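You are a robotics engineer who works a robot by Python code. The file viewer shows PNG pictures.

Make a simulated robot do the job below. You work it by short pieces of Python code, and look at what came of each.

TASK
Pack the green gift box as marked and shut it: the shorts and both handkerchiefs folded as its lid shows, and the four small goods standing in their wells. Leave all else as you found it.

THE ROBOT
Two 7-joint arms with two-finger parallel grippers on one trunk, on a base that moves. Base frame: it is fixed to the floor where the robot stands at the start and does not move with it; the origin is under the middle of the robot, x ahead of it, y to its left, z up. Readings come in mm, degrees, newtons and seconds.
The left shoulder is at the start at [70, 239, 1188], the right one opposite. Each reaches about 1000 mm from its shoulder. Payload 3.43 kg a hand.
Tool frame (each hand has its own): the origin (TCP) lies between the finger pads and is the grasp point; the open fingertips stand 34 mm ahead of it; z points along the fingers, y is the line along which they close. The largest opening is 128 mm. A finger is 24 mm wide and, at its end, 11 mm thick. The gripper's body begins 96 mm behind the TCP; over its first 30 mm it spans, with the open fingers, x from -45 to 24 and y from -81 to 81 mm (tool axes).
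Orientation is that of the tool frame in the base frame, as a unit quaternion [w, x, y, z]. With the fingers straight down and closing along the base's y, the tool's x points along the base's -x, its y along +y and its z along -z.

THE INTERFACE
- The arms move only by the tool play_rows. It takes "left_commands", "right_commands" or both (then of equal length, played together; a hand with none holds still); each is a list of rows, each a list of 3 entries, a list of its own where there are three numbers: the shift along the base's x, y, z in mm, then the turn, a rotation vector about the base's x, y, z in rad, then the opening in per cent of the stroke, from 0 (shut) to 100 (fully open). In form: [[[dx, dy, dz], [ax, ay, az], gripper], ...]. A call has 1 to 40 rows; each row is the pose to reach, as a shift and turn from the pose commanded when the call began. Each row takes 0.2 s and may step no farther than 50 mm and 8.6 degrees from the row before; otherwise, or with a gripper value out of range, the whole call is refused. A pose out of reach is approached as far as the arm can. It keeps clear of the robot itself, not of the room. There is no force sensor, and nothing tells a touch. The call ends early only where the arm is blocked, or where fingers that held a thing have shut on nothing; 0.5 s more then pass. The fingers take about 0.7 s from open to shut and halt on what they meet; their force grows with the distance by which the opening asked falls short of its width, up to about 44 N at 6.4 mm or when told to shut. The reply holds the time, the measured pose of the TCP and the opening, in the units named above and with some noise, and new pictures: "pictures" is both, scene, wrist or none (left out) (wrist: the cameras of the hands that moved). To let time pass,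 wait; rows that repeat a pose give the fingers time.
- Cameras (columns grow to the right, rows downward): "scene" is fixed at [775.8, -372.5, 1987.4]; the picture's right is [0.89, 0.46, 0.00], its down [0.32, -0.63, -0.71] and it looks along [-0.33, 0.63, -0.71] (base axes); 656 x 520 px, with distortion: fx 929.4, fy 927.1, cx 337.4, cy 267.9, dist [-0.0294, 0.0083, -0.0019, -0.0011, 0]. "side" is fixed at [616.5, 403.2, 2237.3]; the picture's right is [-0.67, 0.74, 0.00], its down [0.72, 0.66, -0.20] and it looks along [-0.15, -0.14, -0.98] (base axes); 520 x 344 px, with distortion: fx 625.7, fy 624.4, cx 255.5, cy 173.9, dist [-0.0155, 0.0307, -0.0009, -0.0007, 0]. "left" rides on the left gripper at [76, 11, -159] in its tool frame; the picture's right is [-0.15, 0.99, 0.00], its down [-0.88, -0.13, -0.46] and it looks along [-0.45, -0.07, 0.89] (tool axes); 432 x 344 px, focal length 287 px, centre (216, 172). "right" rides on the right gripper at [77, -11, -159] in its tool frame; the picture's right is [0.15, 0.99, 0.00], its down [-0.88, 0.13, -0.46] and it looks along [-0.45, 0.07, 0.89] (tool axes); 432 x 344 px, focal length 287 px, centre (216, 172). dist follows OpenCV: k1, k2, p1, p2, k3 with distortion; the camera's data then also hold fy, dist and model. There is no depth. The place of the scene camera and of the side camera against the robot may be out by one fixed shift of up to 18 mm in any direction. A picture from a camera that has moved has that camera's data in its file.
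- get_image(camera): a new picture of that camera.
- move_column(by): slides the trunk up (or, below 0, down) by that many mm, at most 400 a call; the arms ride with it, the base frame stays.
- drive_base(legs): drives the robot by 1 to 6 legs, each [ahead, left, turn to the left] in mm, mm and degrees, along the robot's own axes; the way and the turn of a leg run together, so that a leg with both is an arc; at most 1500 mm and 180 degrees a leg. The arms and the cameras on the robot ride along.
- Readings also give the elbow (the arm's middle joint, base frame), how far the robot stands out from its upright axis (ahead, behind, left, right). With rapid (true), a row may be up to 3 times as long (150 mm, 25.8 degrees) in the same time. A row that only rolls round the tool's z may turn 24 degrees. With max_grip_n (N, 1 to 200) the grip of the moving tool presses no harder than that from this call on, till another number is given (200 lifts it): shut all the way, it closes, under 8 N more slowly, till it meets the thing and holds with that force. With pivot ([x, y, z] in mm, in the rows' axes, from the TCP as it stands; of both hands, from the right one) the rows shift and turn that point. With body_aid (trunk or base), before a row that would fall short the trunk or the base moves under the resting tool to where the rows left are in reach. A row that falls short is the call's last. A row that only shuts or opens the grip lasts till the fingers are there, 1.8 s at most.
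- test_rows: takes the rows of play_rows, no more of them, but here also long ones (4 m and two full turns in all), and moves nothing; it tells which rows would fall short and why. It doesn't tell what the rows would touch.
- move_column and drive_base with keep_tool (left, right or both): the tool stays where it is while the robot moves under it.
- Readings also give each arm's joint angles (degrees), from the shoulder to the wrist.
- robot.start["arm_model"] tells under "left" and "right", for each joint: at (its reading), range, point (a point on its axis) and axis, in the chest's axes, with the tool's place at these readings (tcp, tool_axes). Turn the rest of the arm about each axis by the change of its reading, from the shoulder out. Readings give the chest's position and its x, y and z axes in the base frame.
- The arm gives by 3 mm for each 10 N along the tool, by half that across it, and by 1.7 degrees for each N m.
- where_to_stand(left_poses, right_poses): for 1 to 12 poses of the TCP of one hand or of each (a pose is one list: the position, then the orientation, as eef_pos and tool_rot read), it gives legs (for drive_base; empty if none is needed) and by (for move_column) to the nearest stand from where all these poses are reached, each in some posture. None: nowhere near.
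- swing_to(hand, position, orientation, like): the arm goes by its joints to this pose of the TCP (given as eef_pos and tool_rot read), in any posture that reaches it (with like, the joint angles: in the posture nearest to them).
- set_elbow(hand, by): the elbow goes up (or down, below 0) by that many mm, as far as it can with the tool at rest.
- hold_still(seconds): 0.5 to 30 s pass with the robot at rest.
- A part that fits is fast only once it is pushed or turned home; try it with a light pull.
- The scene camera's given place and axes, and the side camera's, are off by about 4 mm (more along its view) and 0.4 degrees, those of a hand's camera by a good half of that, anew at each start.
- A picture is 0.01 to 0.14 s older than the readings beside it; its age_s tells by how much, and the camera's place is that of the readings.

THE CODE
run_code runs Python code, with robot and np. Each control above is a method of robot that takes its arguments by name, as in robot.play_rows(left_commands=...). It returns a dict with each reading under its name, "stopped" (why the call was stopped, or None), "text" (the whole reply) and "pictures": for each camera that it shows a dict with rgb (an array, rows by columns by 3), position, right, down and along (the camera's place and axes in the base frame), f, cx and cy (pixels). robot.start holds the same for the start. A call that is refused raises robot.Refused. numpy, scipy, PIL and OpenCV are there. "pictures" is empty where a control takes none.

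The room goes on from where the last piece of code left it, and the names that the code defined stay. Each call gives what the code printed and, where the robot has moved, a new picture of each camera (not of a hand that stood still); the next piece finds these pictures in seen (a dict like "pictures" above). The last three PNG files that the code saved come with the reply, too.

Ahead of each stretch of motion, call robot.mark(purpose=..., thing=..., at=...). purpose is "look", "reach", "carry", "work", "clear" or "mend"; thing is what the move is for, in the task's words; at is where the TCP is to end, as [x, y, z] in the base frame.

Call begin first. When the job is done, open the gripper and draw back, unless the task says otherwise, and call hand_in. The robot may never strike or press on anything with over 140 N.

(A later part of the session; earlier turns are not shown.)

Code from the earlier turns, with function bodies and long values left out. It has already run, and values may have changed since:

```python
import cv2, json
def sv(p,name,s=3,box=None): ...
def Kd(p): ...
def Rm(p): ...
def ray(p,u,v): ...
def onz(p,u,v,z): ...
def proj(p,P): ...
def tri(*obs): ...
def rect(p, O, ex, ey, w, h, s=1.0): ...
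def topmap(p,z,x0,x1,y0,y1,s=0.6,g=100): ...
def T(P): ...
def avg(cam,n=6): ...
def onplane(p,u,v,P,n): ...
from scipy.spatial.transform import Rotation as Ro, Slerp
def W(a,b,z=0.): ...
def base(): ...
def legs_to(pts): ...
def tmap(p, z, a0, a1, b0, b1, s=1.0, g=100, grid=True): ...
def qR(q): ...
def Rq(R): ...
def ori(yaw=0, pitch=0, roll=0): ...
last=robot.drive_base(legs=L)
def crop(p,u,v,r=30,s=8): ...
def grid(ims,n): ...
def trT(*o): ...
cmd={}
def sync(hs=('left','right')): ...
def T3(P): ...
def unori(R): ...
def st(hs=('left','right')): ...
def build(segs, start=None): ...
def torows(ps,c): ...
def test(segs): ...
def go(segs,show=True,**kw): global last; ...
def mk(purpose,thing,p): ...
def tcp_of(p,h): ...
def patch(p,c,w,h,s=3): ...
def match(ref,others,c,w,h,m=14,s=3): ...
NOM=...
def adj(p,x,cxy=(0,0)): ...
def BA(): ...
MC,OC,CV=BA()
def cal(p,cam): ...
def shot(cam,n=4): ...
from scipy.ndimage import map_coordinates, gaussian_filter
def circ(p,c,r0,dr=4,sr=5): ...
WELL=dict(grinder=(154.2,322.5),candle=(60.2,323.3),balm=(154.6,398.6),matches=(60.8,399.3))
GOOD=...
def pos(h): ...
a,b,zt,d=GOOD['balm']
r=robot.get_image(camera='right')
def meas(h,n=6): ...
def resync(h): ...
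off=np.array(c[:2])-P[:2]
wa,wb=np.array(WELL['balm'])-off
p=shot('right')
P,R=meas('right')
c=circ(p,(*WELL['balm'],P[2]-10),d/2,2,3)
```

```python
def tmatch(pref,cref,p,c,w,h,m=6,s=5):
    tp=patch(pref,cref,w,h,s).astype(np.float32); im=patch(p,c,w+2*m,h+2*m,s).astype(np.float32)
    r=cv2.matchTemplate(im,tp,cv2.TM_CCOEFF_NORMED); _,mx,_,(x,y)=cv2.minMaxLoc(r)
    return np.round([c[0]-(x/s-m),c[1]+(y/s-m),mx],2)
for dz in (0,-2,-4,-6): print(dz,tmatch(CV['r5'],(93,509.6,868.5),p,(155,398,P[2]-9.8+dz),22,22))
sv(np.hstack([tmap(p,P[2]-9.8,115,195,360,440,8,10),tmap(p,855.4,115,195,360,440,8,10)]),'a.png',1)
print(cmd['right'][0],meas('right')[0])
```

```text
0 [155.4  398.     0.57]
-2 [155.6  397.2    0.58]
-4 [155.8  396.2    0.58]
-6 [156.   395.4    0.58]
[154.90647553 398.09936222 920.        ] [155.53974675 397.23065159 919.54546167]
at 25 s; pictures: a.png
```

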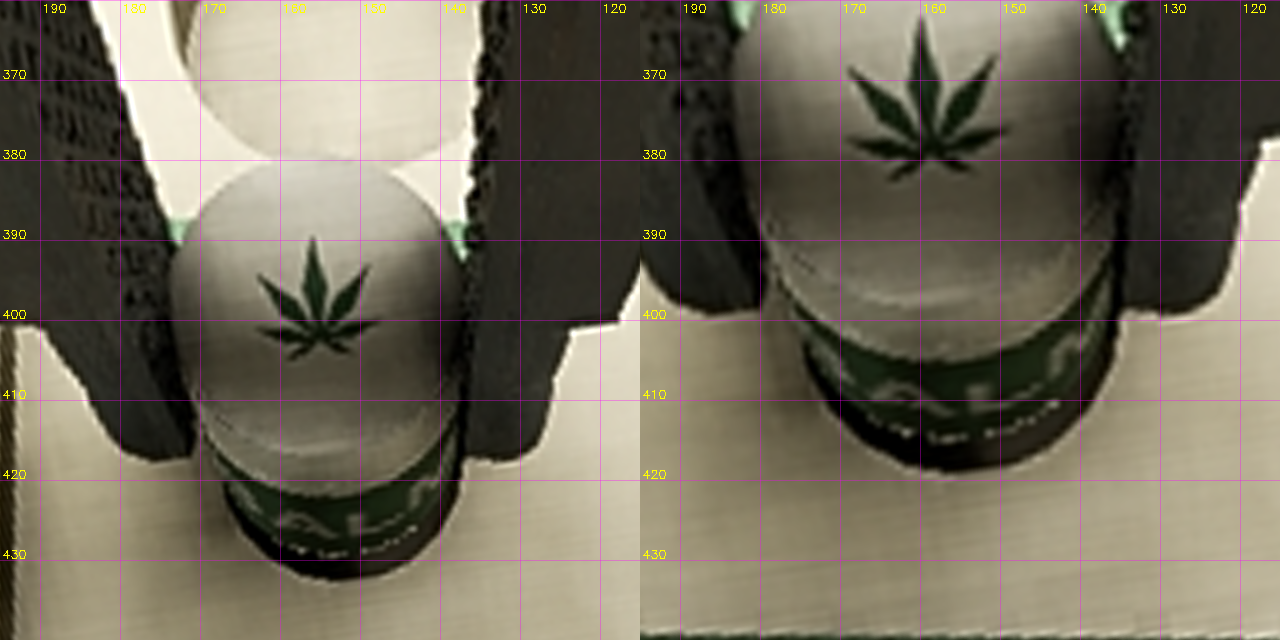

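```python
c0=cmd['right'][0].copy()
mk('carry','balm',[c0[0],c0[1]+1,898])
go([dict(r=(c0+[-0.1,1.0,-2],None,0)),dict(r=(c0+[-0.1,1.0,-21.5],None,0),v=6)])
p=shot('right',1); P=pos('right')
sv(np.hstack([tmap(p,P[2]-9.8,115,195,360,440,8,10),tmap(p,855.4,115,195,360,440,8,10)]),'a.png',1)
```

```text
right pos [156.3 398.3 897.8] ori [-0.  -0.1  0.1] gap 36.8 err [ 1.5 -0.8 -0.7] 0.1 q [102.3, 59.6, -115.2, 106.4, -88.2, 74.4, -134.7] elb [ -50.  652. 1225.]
t 26.5 stopped None chest z 1187.0
at 26 s; pictures: scene, right, side, a.png
```

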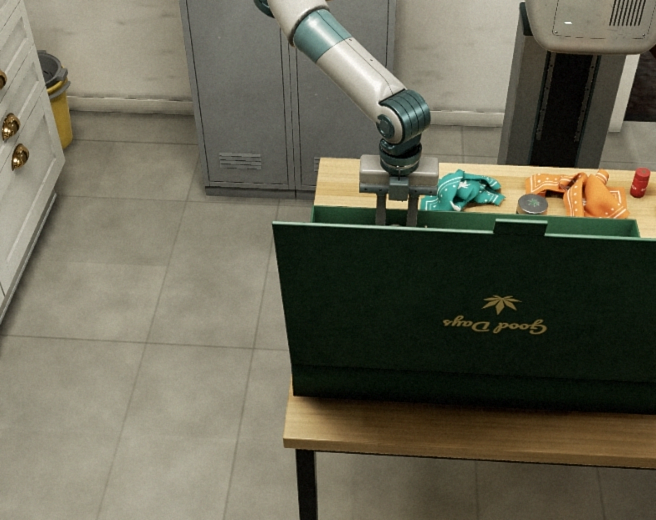

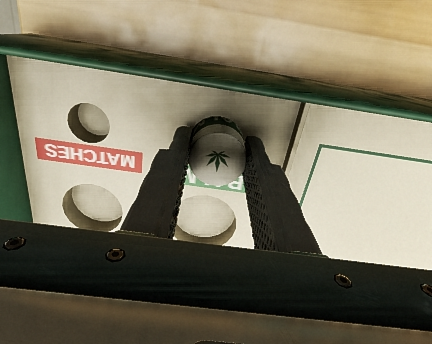

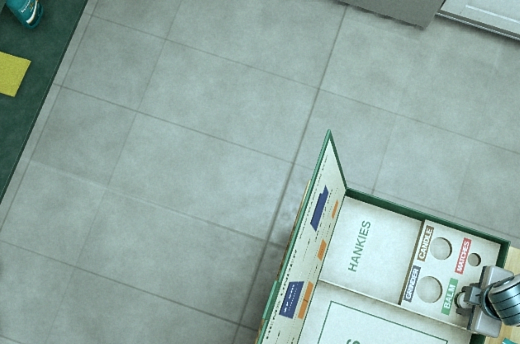

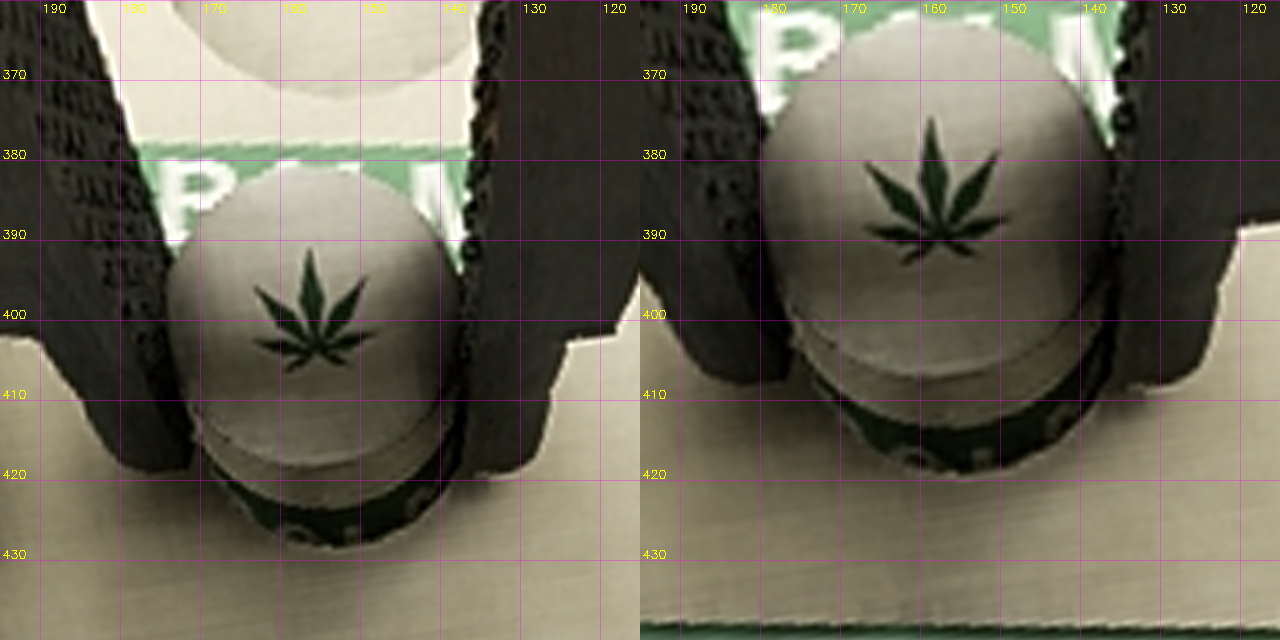

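```python
cmd['right'][0]=cmd['right'][0]+[0.8,-1.1,-0.4]
def to_good(prev,name):
    a,b,zt,d=GOOD[name]; c0=cmd['right'][0].copy()
    mk('clear',prev,c0+[0,0,50])
    go([dict(r=(None,None,GOOD[prev][3]+14))],show=False)
    mk('reach',name,[a,b,zt+10])
    dv=np.array([a,b])-c0[:2]; u=dv/np.linalg.norm(dv)
    go([dict(r=(c0+[0,0,42],None,None)),dict(r=([*(c0[:2]+u*35),965],None,d+20)),dict(r=([*(np.array([a,b])-u*35),960],ori(),d+24)),dict(r=([a,b,zt+60],None,None)),dict(r=([a,b,zt+10],None,None),v=25)])
    p=shot('right',1); c=circ(p,(a,b,zt),d/2,2,3); print('good at',c)
    sv(p,'a.png',3); return p,c
pg,c=to_good('balm','grinder')
```

```text
right pos [409.7 516.1 878.2] ori [-0.1  0.1  0.1] gap 78.0 err [-0.  -0.6  0.7] 0.2 q [98.7, 33.6, -114.2, 129.4, -96.9, 70.6, -84.4] elb [  92.  521. 1232.]
t 30.4 stopped None chest z 1188.0
good at [409.4, 517.0, 53.8]
at 30 s; pictures: scene, right, side, a.png
```

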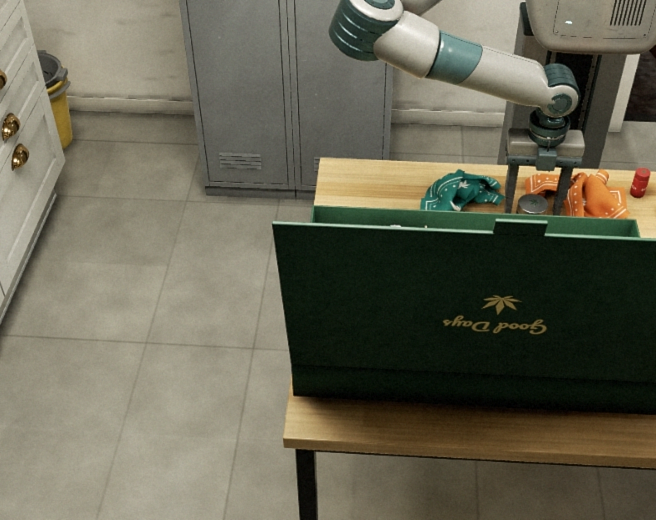

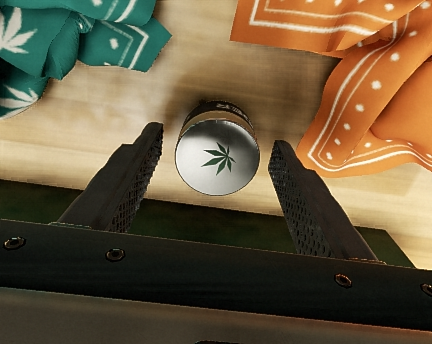

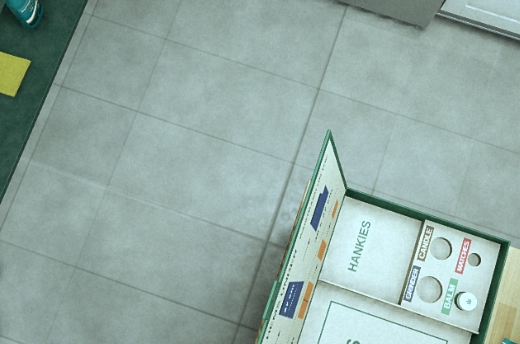

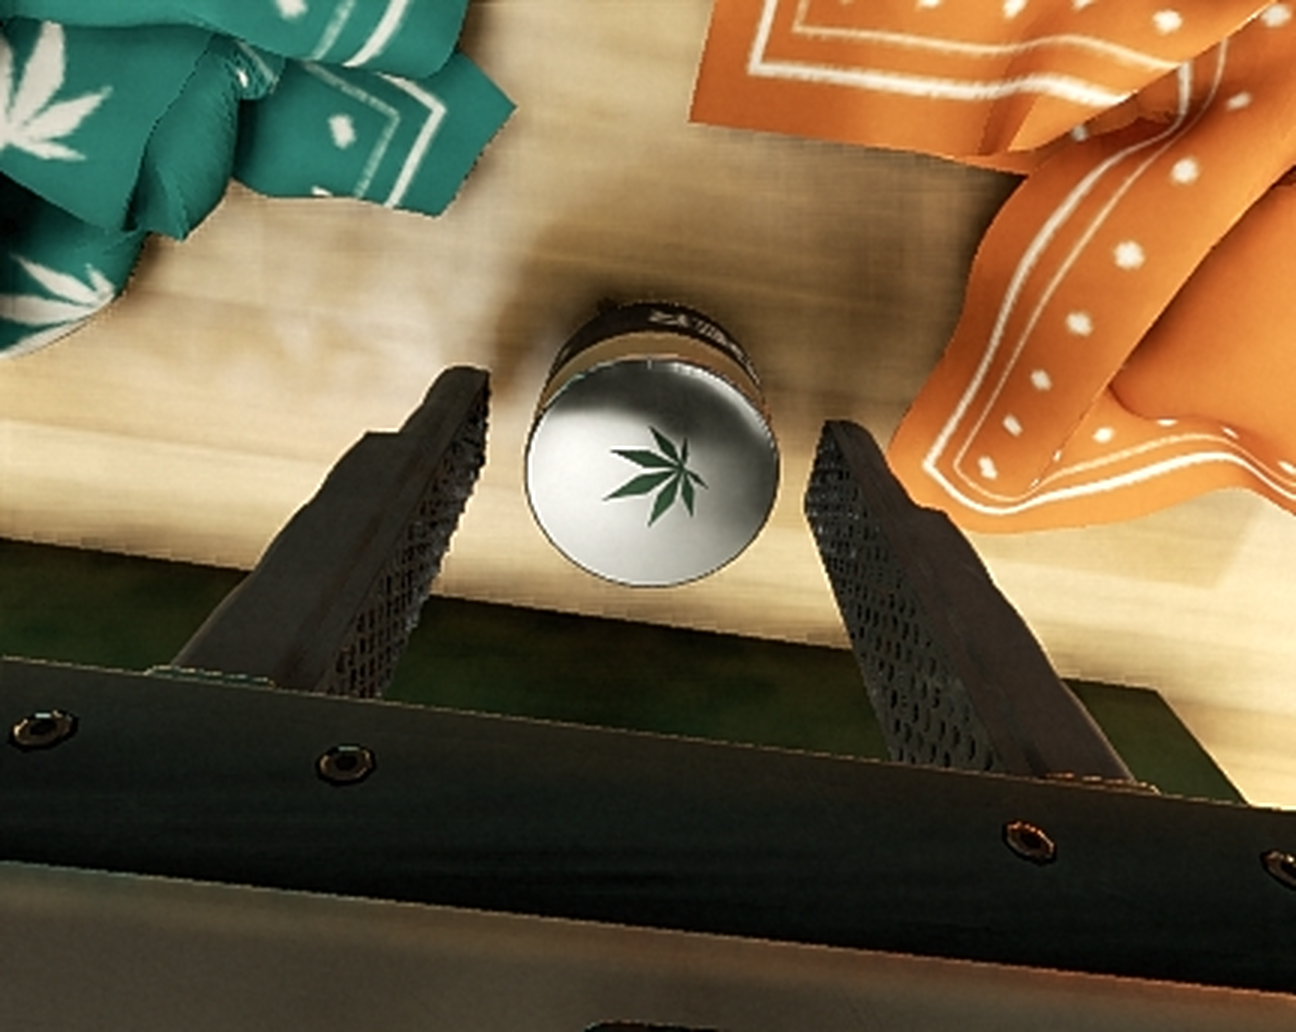

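```python
def to_well(name,c,zc=975):
    a,b,zt,d=GOOD[name]; c0=cmd['right'][0].copy()
    go([dict(r=(None,None,0))],max_grip_n=20)
    p=shot('right',1); P=meas('right',1)[0]; c=circ(p,(c[0],c[1],zt),d/2,1,2); off=np.array(c[:2])-P[:2]; print('in hand',c,off)
    w=np.array(WELL[name])-off*[0,1]; dz=c0[2]-820
    mk('carry',name,[*w,839+dz])
    dv=w-c0[:2]; u=dv/np.linalg.norm(dv); zc=898+dz+18
    go([dict(r=(c0+[0,0,45],None,0)),dict(r=([*(c0[:2]+u*25),zc],None,0)),dict(r=([*(w-u*12),zc],None,0)),dict(r=([*w,zc-22],None,0)),dict(r=([*w,855.4+6+dz],None,0),v=20)])
    p=shot('right',1); P=meas('right',1)[0]; ztop=P[2]-(c0[2]-zt); c=circ(p,(*WELL[name],ztop),d/2,1,2)
    oth={k:np.round(np.array(circ(p,(*WELL[k],855.4),r,1,2)[:2])-WELL[k],1) for k,r in [('grinder',28.7),('matches',15),('candle',25)] if k!=name}
    print('top',c,'tcp',P.round(1),'well',WELL[name],'others',oth)
    wa,wb=WELL[name]
    sv(np.hstack([tmap(p,ztop,wa-40,wa+40,wb-40,wb+40,8,10),tmap(p,855.4,wa-40,wa+40,wb-40,wb+40,8,10)]),'a.png',1)
    return p,c
p,c=to_well('grinder',c)
```

```text
right pos [409.9 516.4 878.3] ori [-0.1 -0.3  0.3] gap 55.2 err [ 0.2 -0.3  0.8] 0.5 q [98.7, 33.5, -114.1, 129.2, -96.5, 70.8, -84.5] elb [  93.  520. 1232.]
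t 32.1 stopped None chest z 1188.0
in hand [409.7, 517.3, 53.6] [0.09893359 0.48156364]
right pos [154.3 322.4 918.9] ori [-0.  -0.1  0.2] gap 55.2 err [0.1 0.4 0. ] 0.3 q [101.0, 52.1, -111.9, 90.8, -83.4, 76.8, -143.2] elb [ -15.  607. 1230.]
t 35.9 stopped None chest z 1187.2
top [153.8, 323.0, 54.0] tcp [154.  322.8 918.9] well (154.2, 322.5) others {'matches': array([0.7, 0.2]), 'candle': array([0.6, 0.5])}
at 36 s; pictures: scene, right, side, a.png
```

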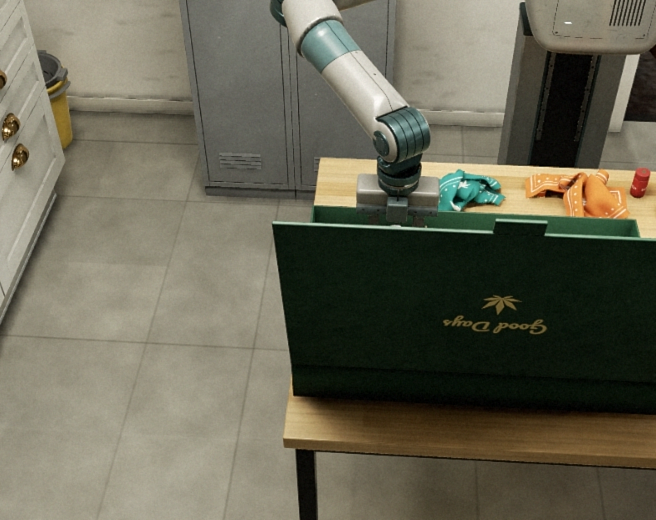

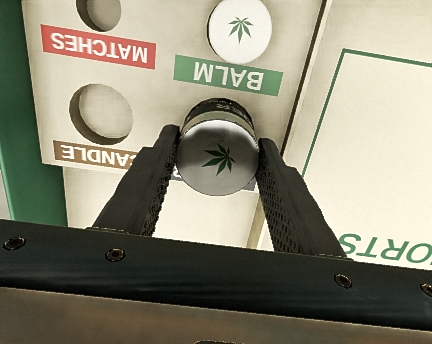

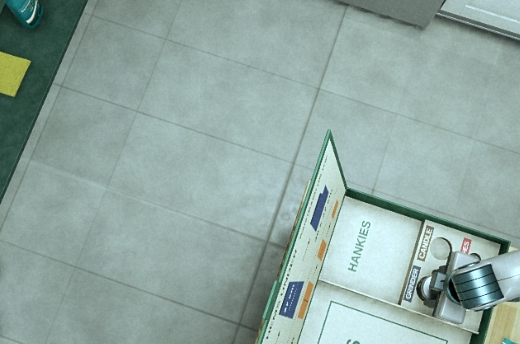

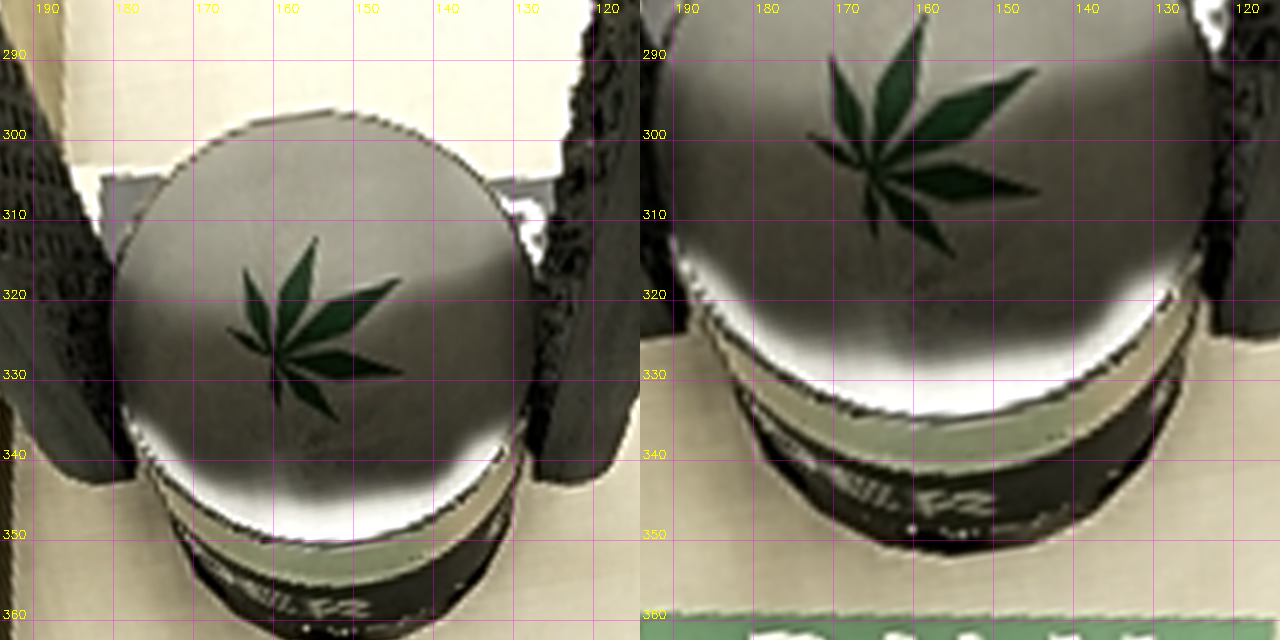

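```python
def seat(name,da,db,down=21.9):
    c0=cmd['right'][0].copy(); wa,wb=WELL[name]
    mk('carry',name,c0+[da,db,-down])
    go([dict(r=(c0+[da,db,-2],None,0)),dict(r=(c0+[da,db,-down],None,0),v=6)])
    p=shot('right',1); P=pos('right')
    sv(np.hstack([tmap(p,P[2]-10,wa-40,wa+40,wb-40,wb+40,8,10),tmap(p,855.4,wa-40,wa+40,wb-40,wb+40,8,10)]),'a.png',1)
seat('grinder',0.9,-0.2)
```

```text
right pos [155.3 321.7 897.3] ori [-0.1 -0.1  0.2] gap 55.2 err [ 0.2 -0.1  0.3] 0.3 q [98.9, 51.7, -112.1, 90.3, -84.6, 75.0, -143.0] elb [ -13.  604. 1220.]
t 37.2 stopped None chest z 1187.2
at 37 s; pictures: scene, right, side, a.png
```

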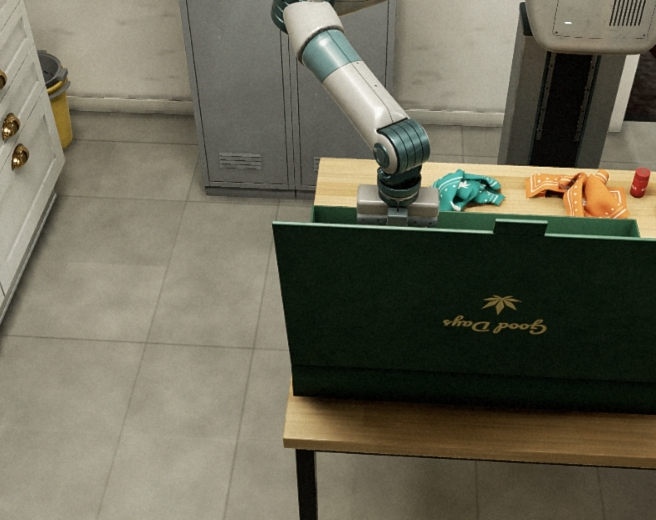

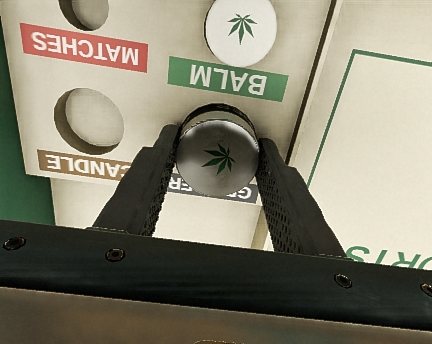

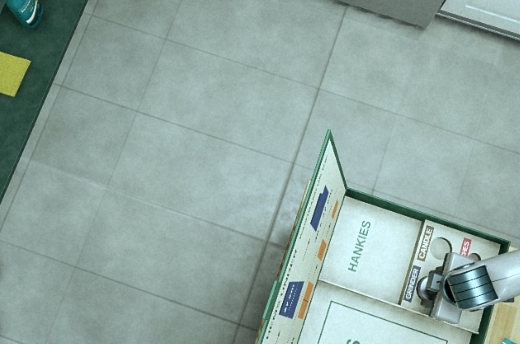

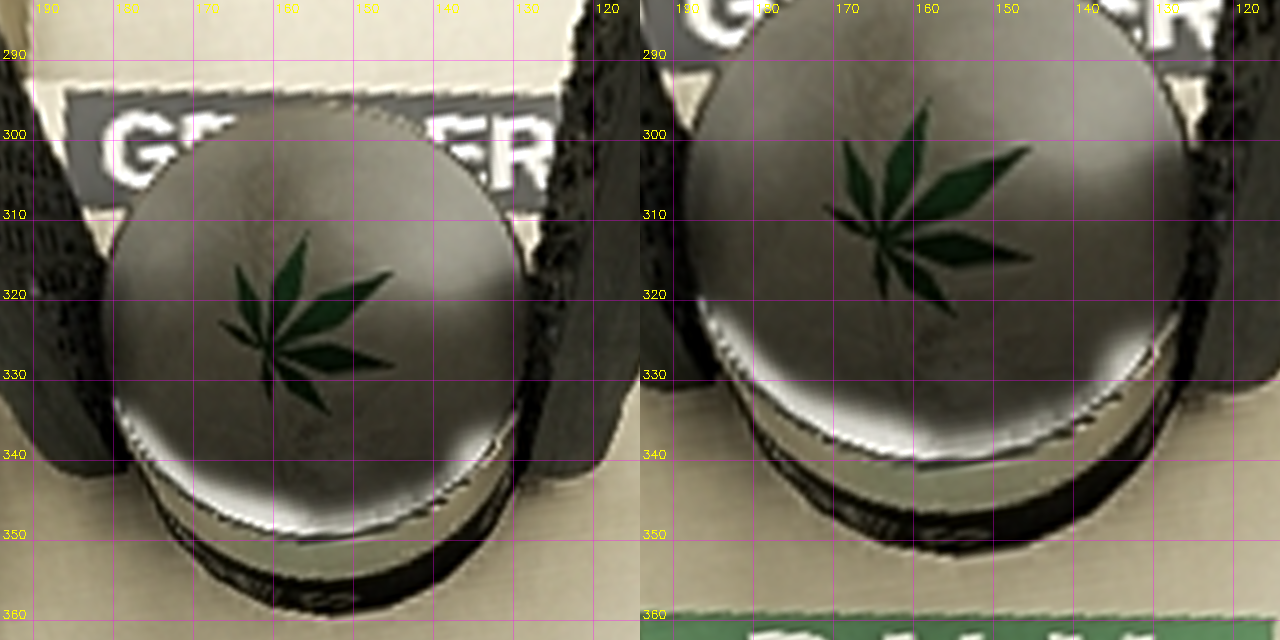

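```python
test([dict(r=([200,350,965],ori(),50)),dict(r=([626,611,960],None,None)),dict(r=([626,611,884],None,None)),dict(r=([738,613,884],None,None))])
pm,c=to_good('grinder','matches')
```

```text
18 rows: every row is in reach
right pos [626.7 611.2 884.8] ori [-0.1 -0.1  0.2] gap 49.2 err [0.2 0.  0.8] 0.3 q [99.4, -1.5, -109.3, 122.8, -92.4, 68.6, -56.7] elb [ 347.  469. 1247.]
t 42.5 stopped None chest z 1187.1
good at [625.6, 612.6, 27.7]
at 42 s; pictures: scene, right, side, a.png
```

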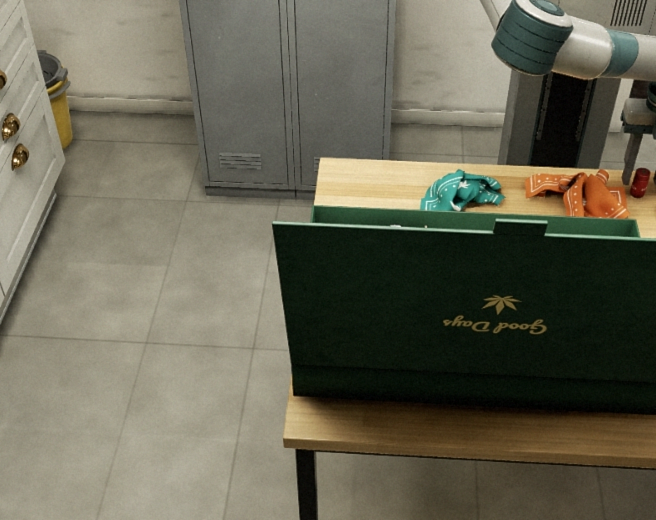

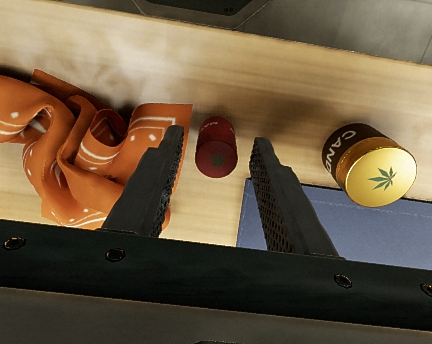

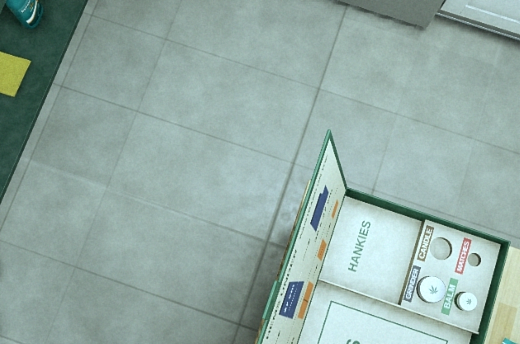

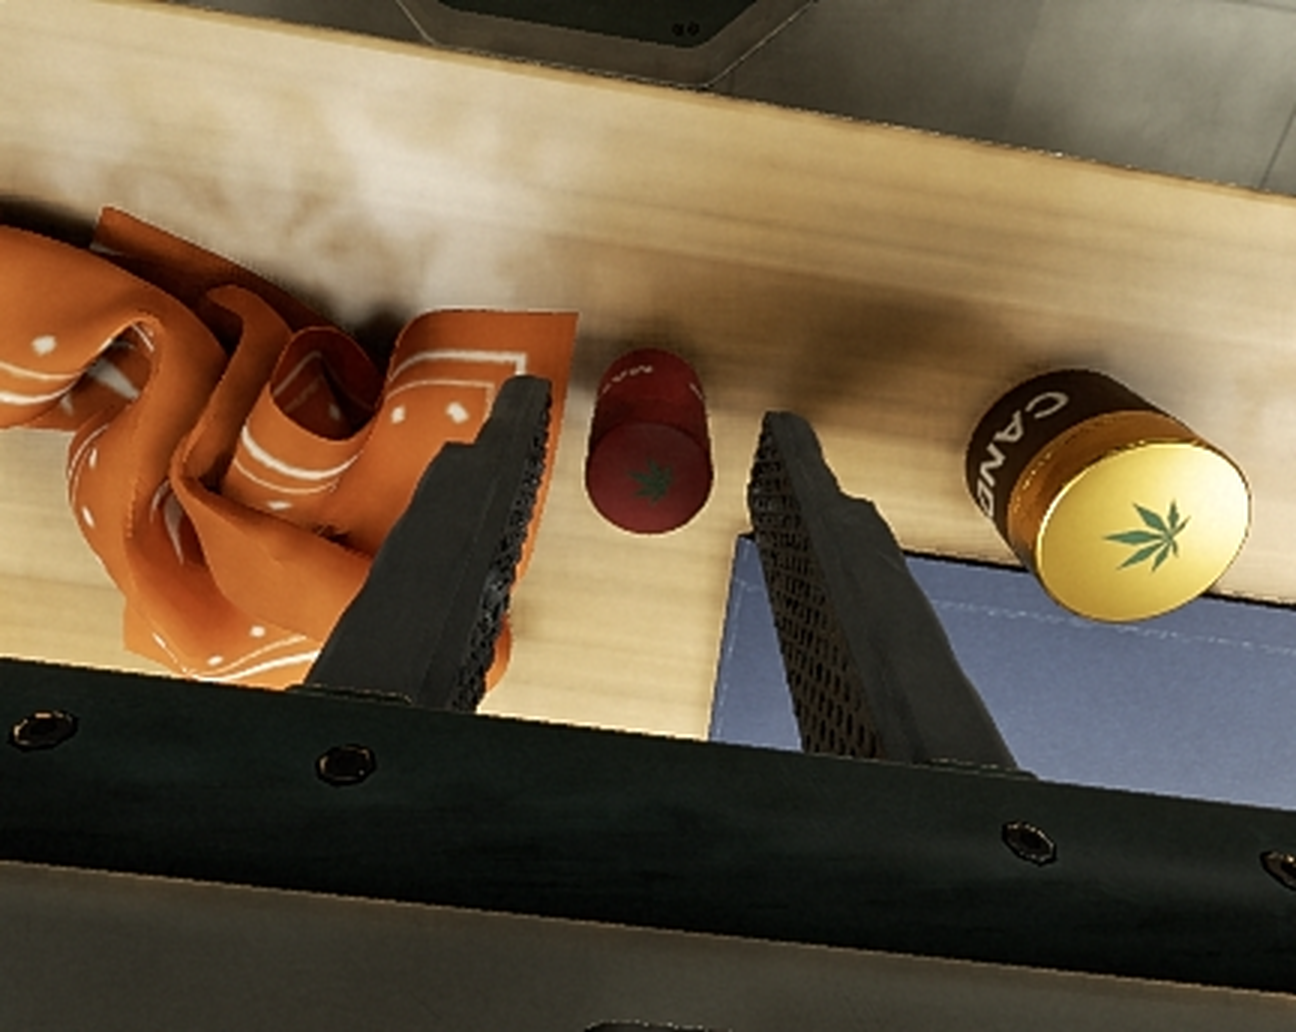

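```python
for z in (871,874,877):
    print(z,[circ(q,(626,612,z),13.5,1,3) for q in (CV['r3'],CV['l2'],CV['r2'],pm)])
for z in (869,872,875):
    print(z,[circ(q,(738,613,z),23,1,3) for q in (CV['r3'],CV['l3'],pm)])
```

```text
871 [[626.8, 610.8, 27.2], [627.1, 609.9, 27.5], [629.2, 610.1, 27.9], [625.8, 611.2, 28.2]]
874 [[626.5, 611.2, 27.0], [626.5, 611.2, 27.4], [626.7, 611.1, 27.7], [625.6, 612.6, 27.7]]
877 [[626.1, 611.6, 26.9], [626.0, 612.6, 27.3], [624.2, 612.1, 27.6], [625.4, 613.9, 27.2]]
869 [[739.0, 612.4, 45.9], [738.7, 612.1, 46.9], [739.5, 612.5, 46.6]]
872 [[738.1, 612.8, 45.7], [739.5, 612.9, 46.7], [737.3, 613.8, 45.8]]
875 [[737.2, 613.2, 45.4], [740.3, 613.6, 46.4], [735.8, 615.1, 44.2]]
at 42 s; pictures: none, as the robot has not moved
```

```python
GOOD['matches']=(626.2,611.8,873.5,27.5);GOOD['candle']=(738.7,612.8,870.5,46.3)
p,c=to_well('matches',c)
```

```text
right pos [626.4 611.3 884.4] ori [-0.1 -0.1  0.3] gap 26.7 err [-0.1  0.1  0.4] 0.3 q [99.3, -1.5, -109.3, 122.8, -92.5, 68.7, -56.7] elb [ 347.  469. 1246.]
t 44.2 stopped None chest z 1187.2
in hand [626.0, 612.2, 27.1] [-0.18189965  0.57218802]
right pos [ 61.3 399.1 925.5] ori [-0.1 -0.   0.2] gap 26.7 err [0.5 0.4 0.1] 0.2 q [105.1, 67.3, -114.2, 99.8, -86.2, 79.0, -148.9] elb [ -80.  702. 1225.]
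t 49.2 stopped None chest z 1187.8
top [60.9, 400.4, 27.1] tcp [ 60.9 399.7 925.6] well (60.8, 399.3) others {'grinder': array([0.7, 0.2]), 'candle': array([0.4, 0. ])}
at 49 s; pictures: scene, right, side, a.png
```

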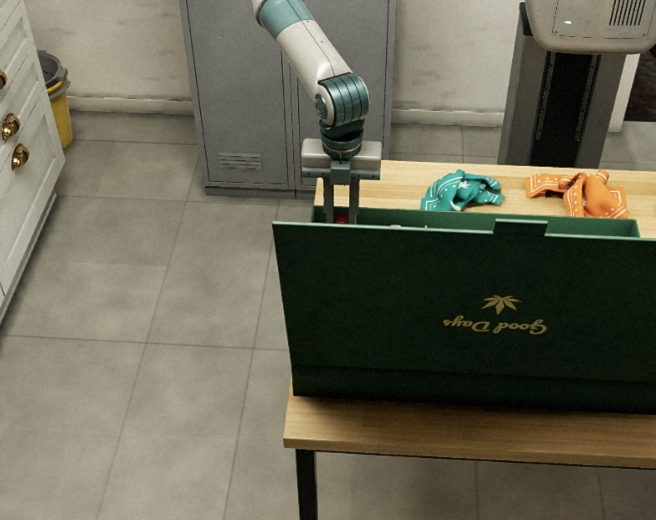

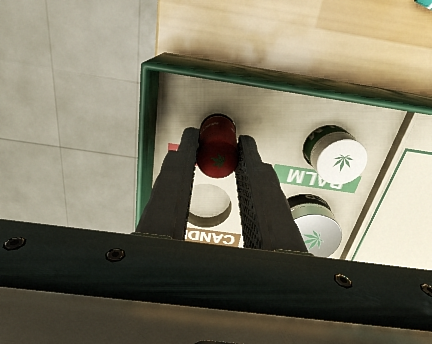

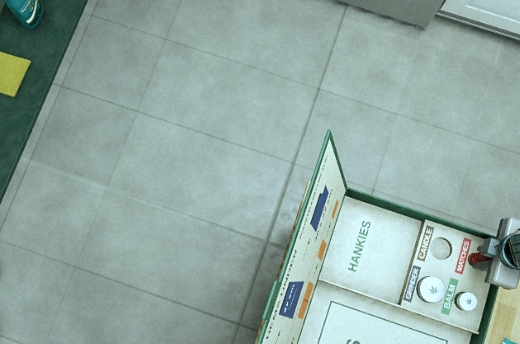

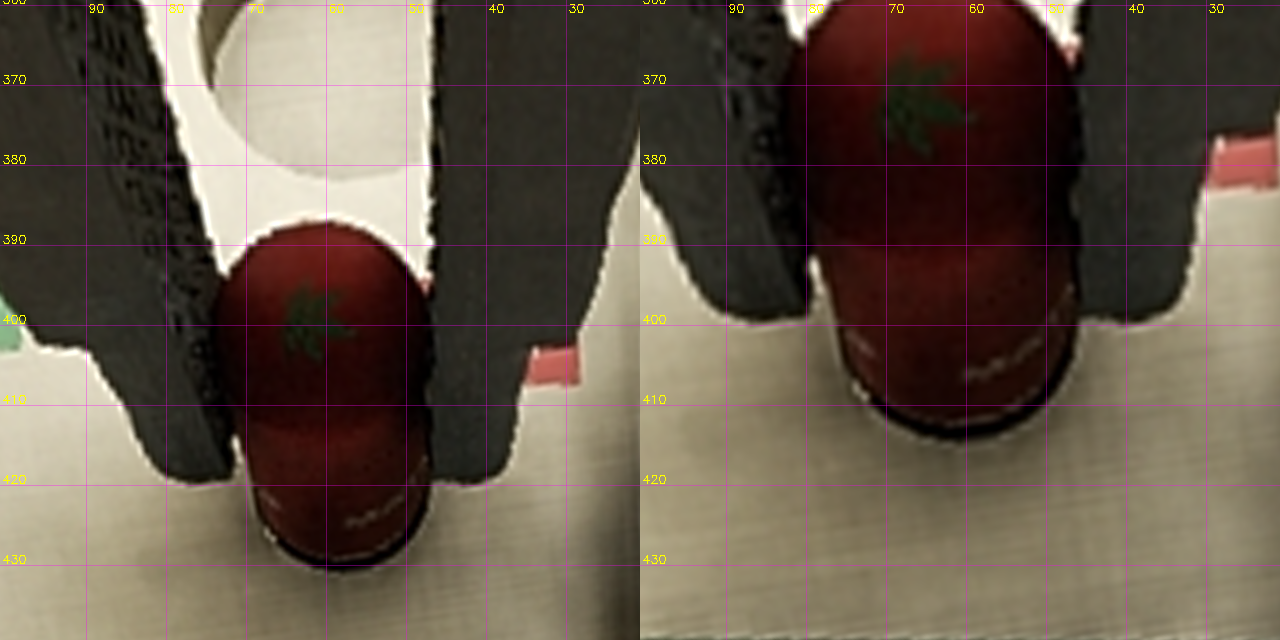

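```python
seat('matches',0.3,-1.0,22.2)
```

```text
right pos [ 61.1 398.1 903.9] ori [-0.1 -0.1  0.2] gap 26.7 err [-0.   0.4  0.7] 0.3 q [102.7, 66.9, -114.5, 99.2, -87.3, 76.7, -148.9] elb [ -79.  699. 1218.]
t 50.5 stopped None chest z 1187.8
at 51 s; pictures: scene, right, side, a.png
```

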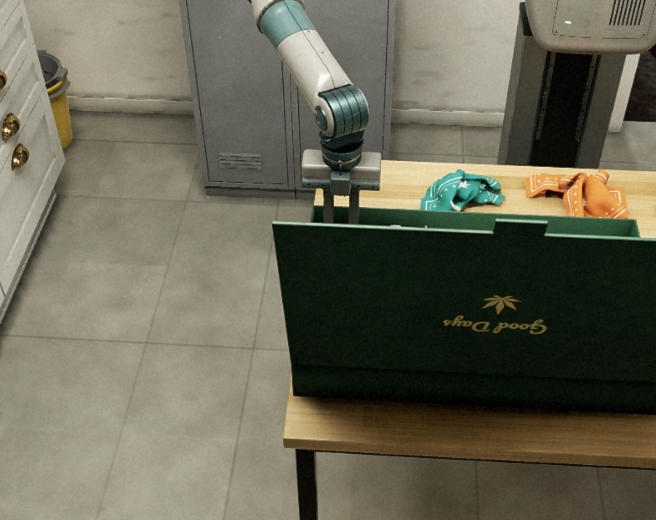

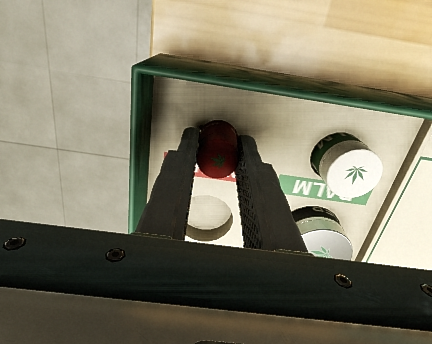

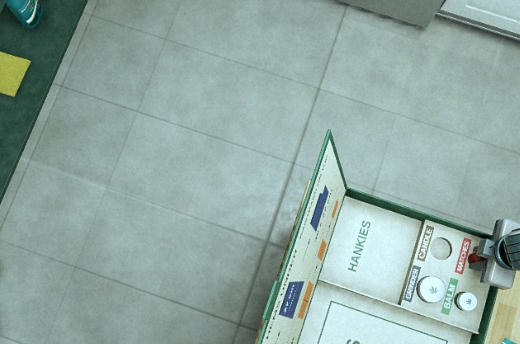

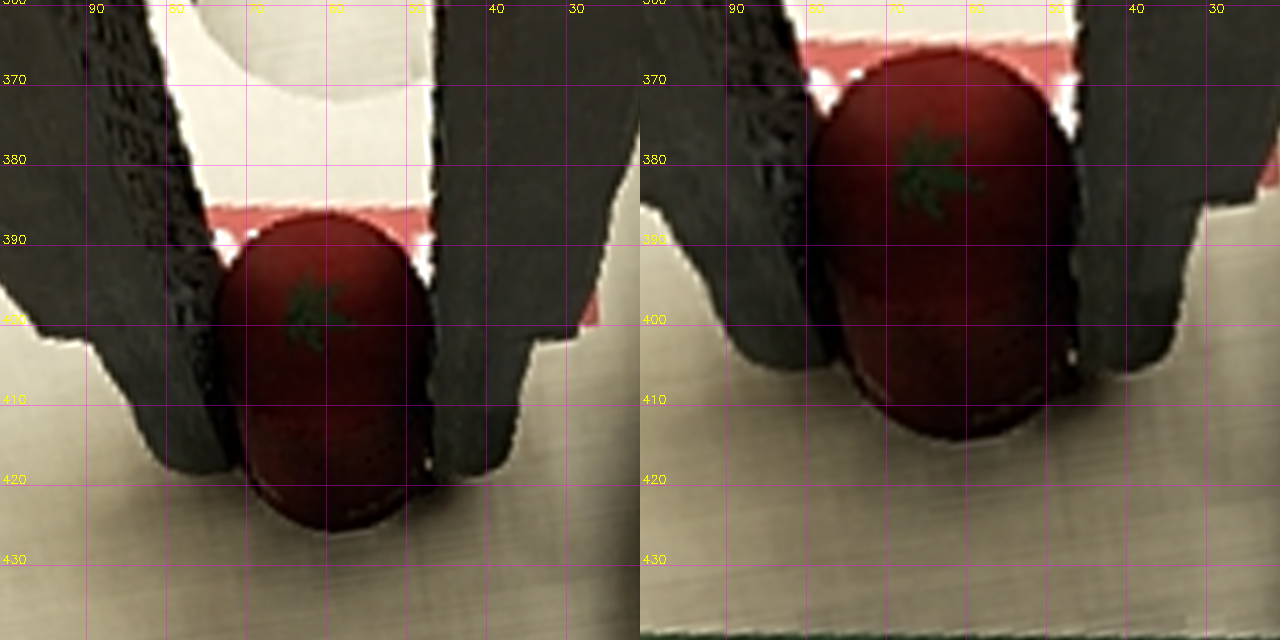

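```python
pc,c=to_good('matches','candle')
assert np.hypot(c[0]-738.7,c[1]-612.8)<3
p,c=to_well('candle',c)
```

```text
right pos [738.6 612.9 881. ] ori [-0.1 -0.1  0.2] gap 69.7 err [-0.1  0.1  0.5] 0.3 q [97.6, -14.8, -106.8, 105.7, -87.7, 70.1, -60.7] elb [ 444.  489. 1232.]
t 56.2 stopped None chest z 1187.4
good at [738.8, 613.7, 46.7]
right pos [738.8 613.2 881. ] ori [-0.1 -0.   0.4] gap 46.9 err [0.1 0.4 0.5] 0.4 q [97.7, -15.0, -106.8, 105.6, -87.7, 70.3, -60.6] elb [ 445.  489. 1233.]
t 57.8 stopped None chest z 1187.4
in hand [738.6, 613.4, 46.3] [ 0.23724731 -0.16178839]
right pos [ 60.7 323.5 922.2] ori [-0. -0.  0.] gap 46.9 err [0.5 0.  0.3] 0.0 q [100.2, 58.2, -110.3, 83.7, -83.4, 79.0, -156.0] elb [ -44.  642. 1221.]
t 63.5 stopped None chest z 1186.8
top [60.1, 323.8, 46.3] tcp [ 60.3 324.  922.4] well (60.2, 323.3) others {'grinder': array([ 0.8, -0.3]), 'matches': array([2.4, 0.1])}
at 63 s; pictures: scene, right, side, a.png
```

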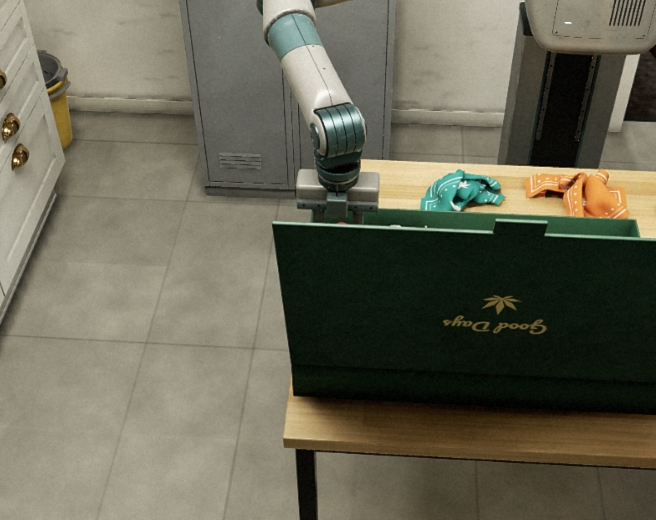

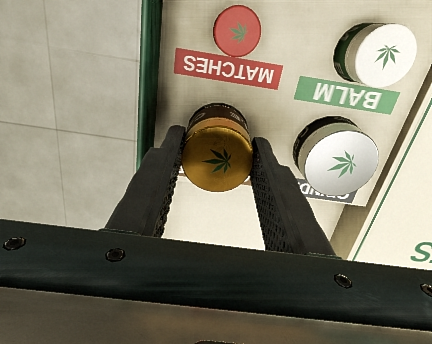

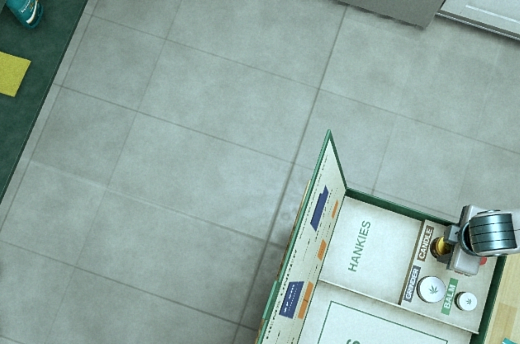

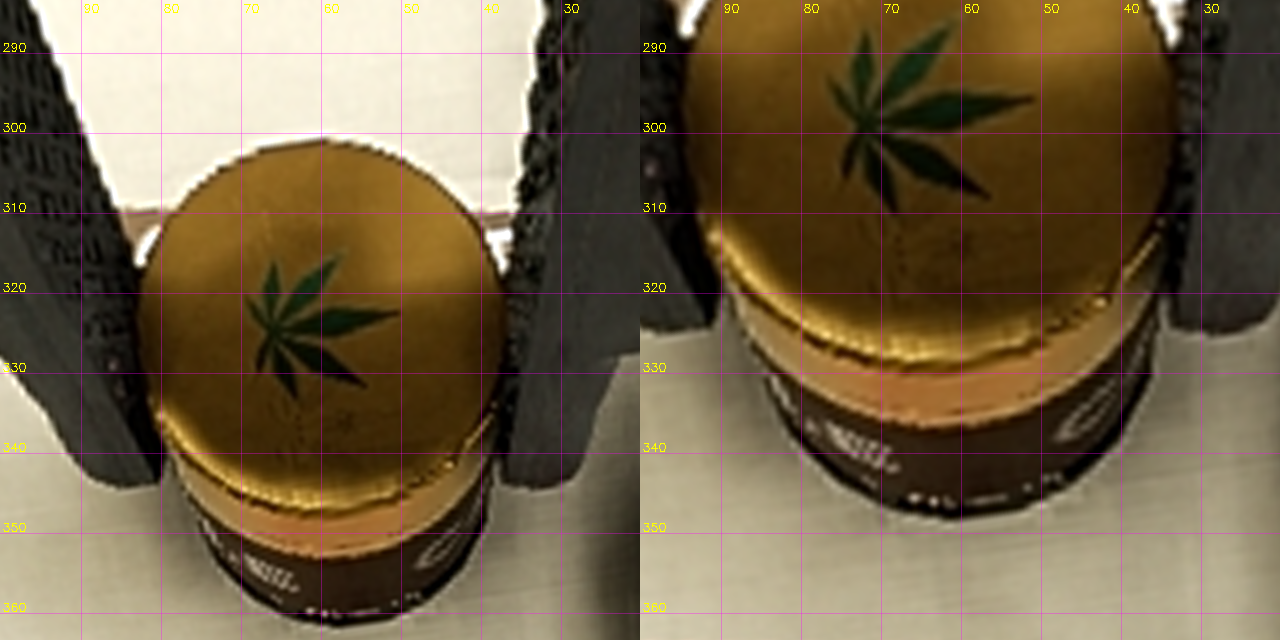

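```python
seat('candle',0.6,-0.5,22.2)
```

```text
right pos [ 61.  322.7 900. ] ori [-0. -0.  0.] gap 46.9 err [ 0.2 -0.3  0.3] 0.0 q [97.9, 57.9, -110.4, 83.2, -84.1, 76.8, -156.0] elb [ -43.  639. 1211.]
t 64.8 stopped None chest z 1186.8
at 65 s; pictures: scene, right, side, a.png
```

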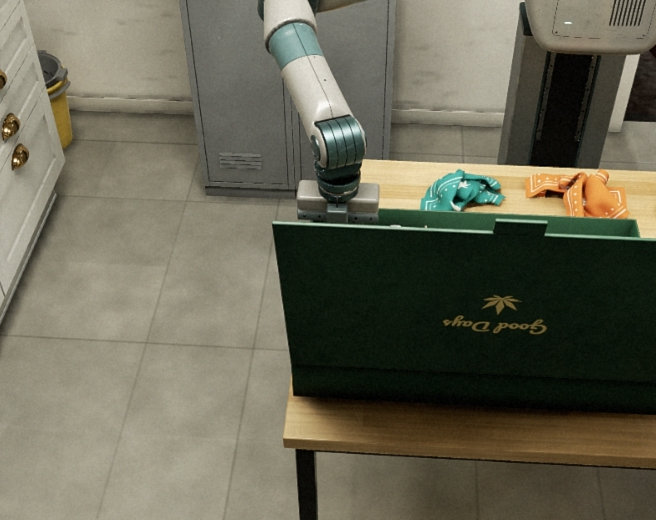

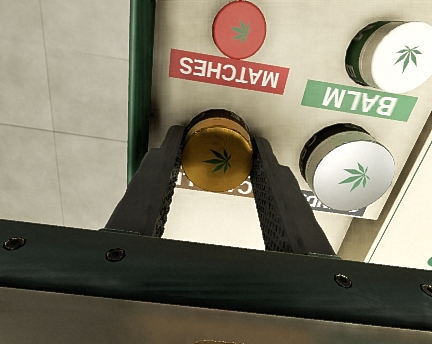

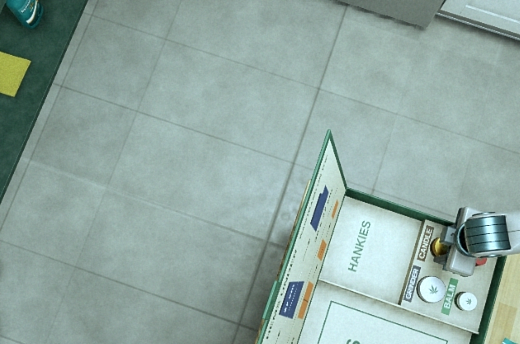

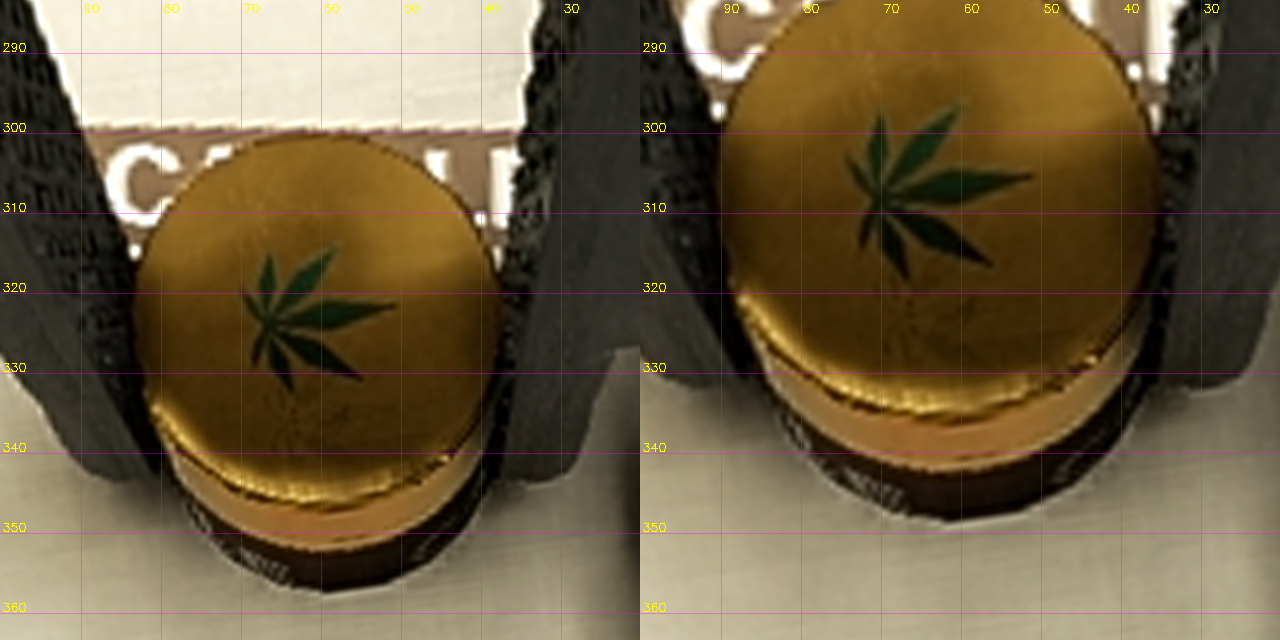

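```python
c0=cmd['right'][0].copy()
mk('clear','candle',[330,560,1100])
go([dict(r=(None,None,58))],show=False)
go([dict(r=(c0+[0,0,45],None,None)),dict(r=([90,350,985],None,80)),dict(r=([380,545,1090],ori(),128))])
r6=shot('right',1)
sv(tmap(r6,825,130,680,400,700,2.6,50),'a.png',1)
sv(shot('side',1),'b.png',5,(380,200,520,344))
```

```text
right pos [ 380.7  545.1 1090.9] ori [-0.2 -0.1  0.3] gap 128.1 err [0.7 0.1 0.9] 0.4 q [120.1, 41.1, -99.8, 132.0, -66.2, 83.3, -92.3] elb [  47.  592. 1356.]
t 68.1 stopped None chest z 1187.4
at 68 s; pictures: scene, right, side, a.png, b.png
```

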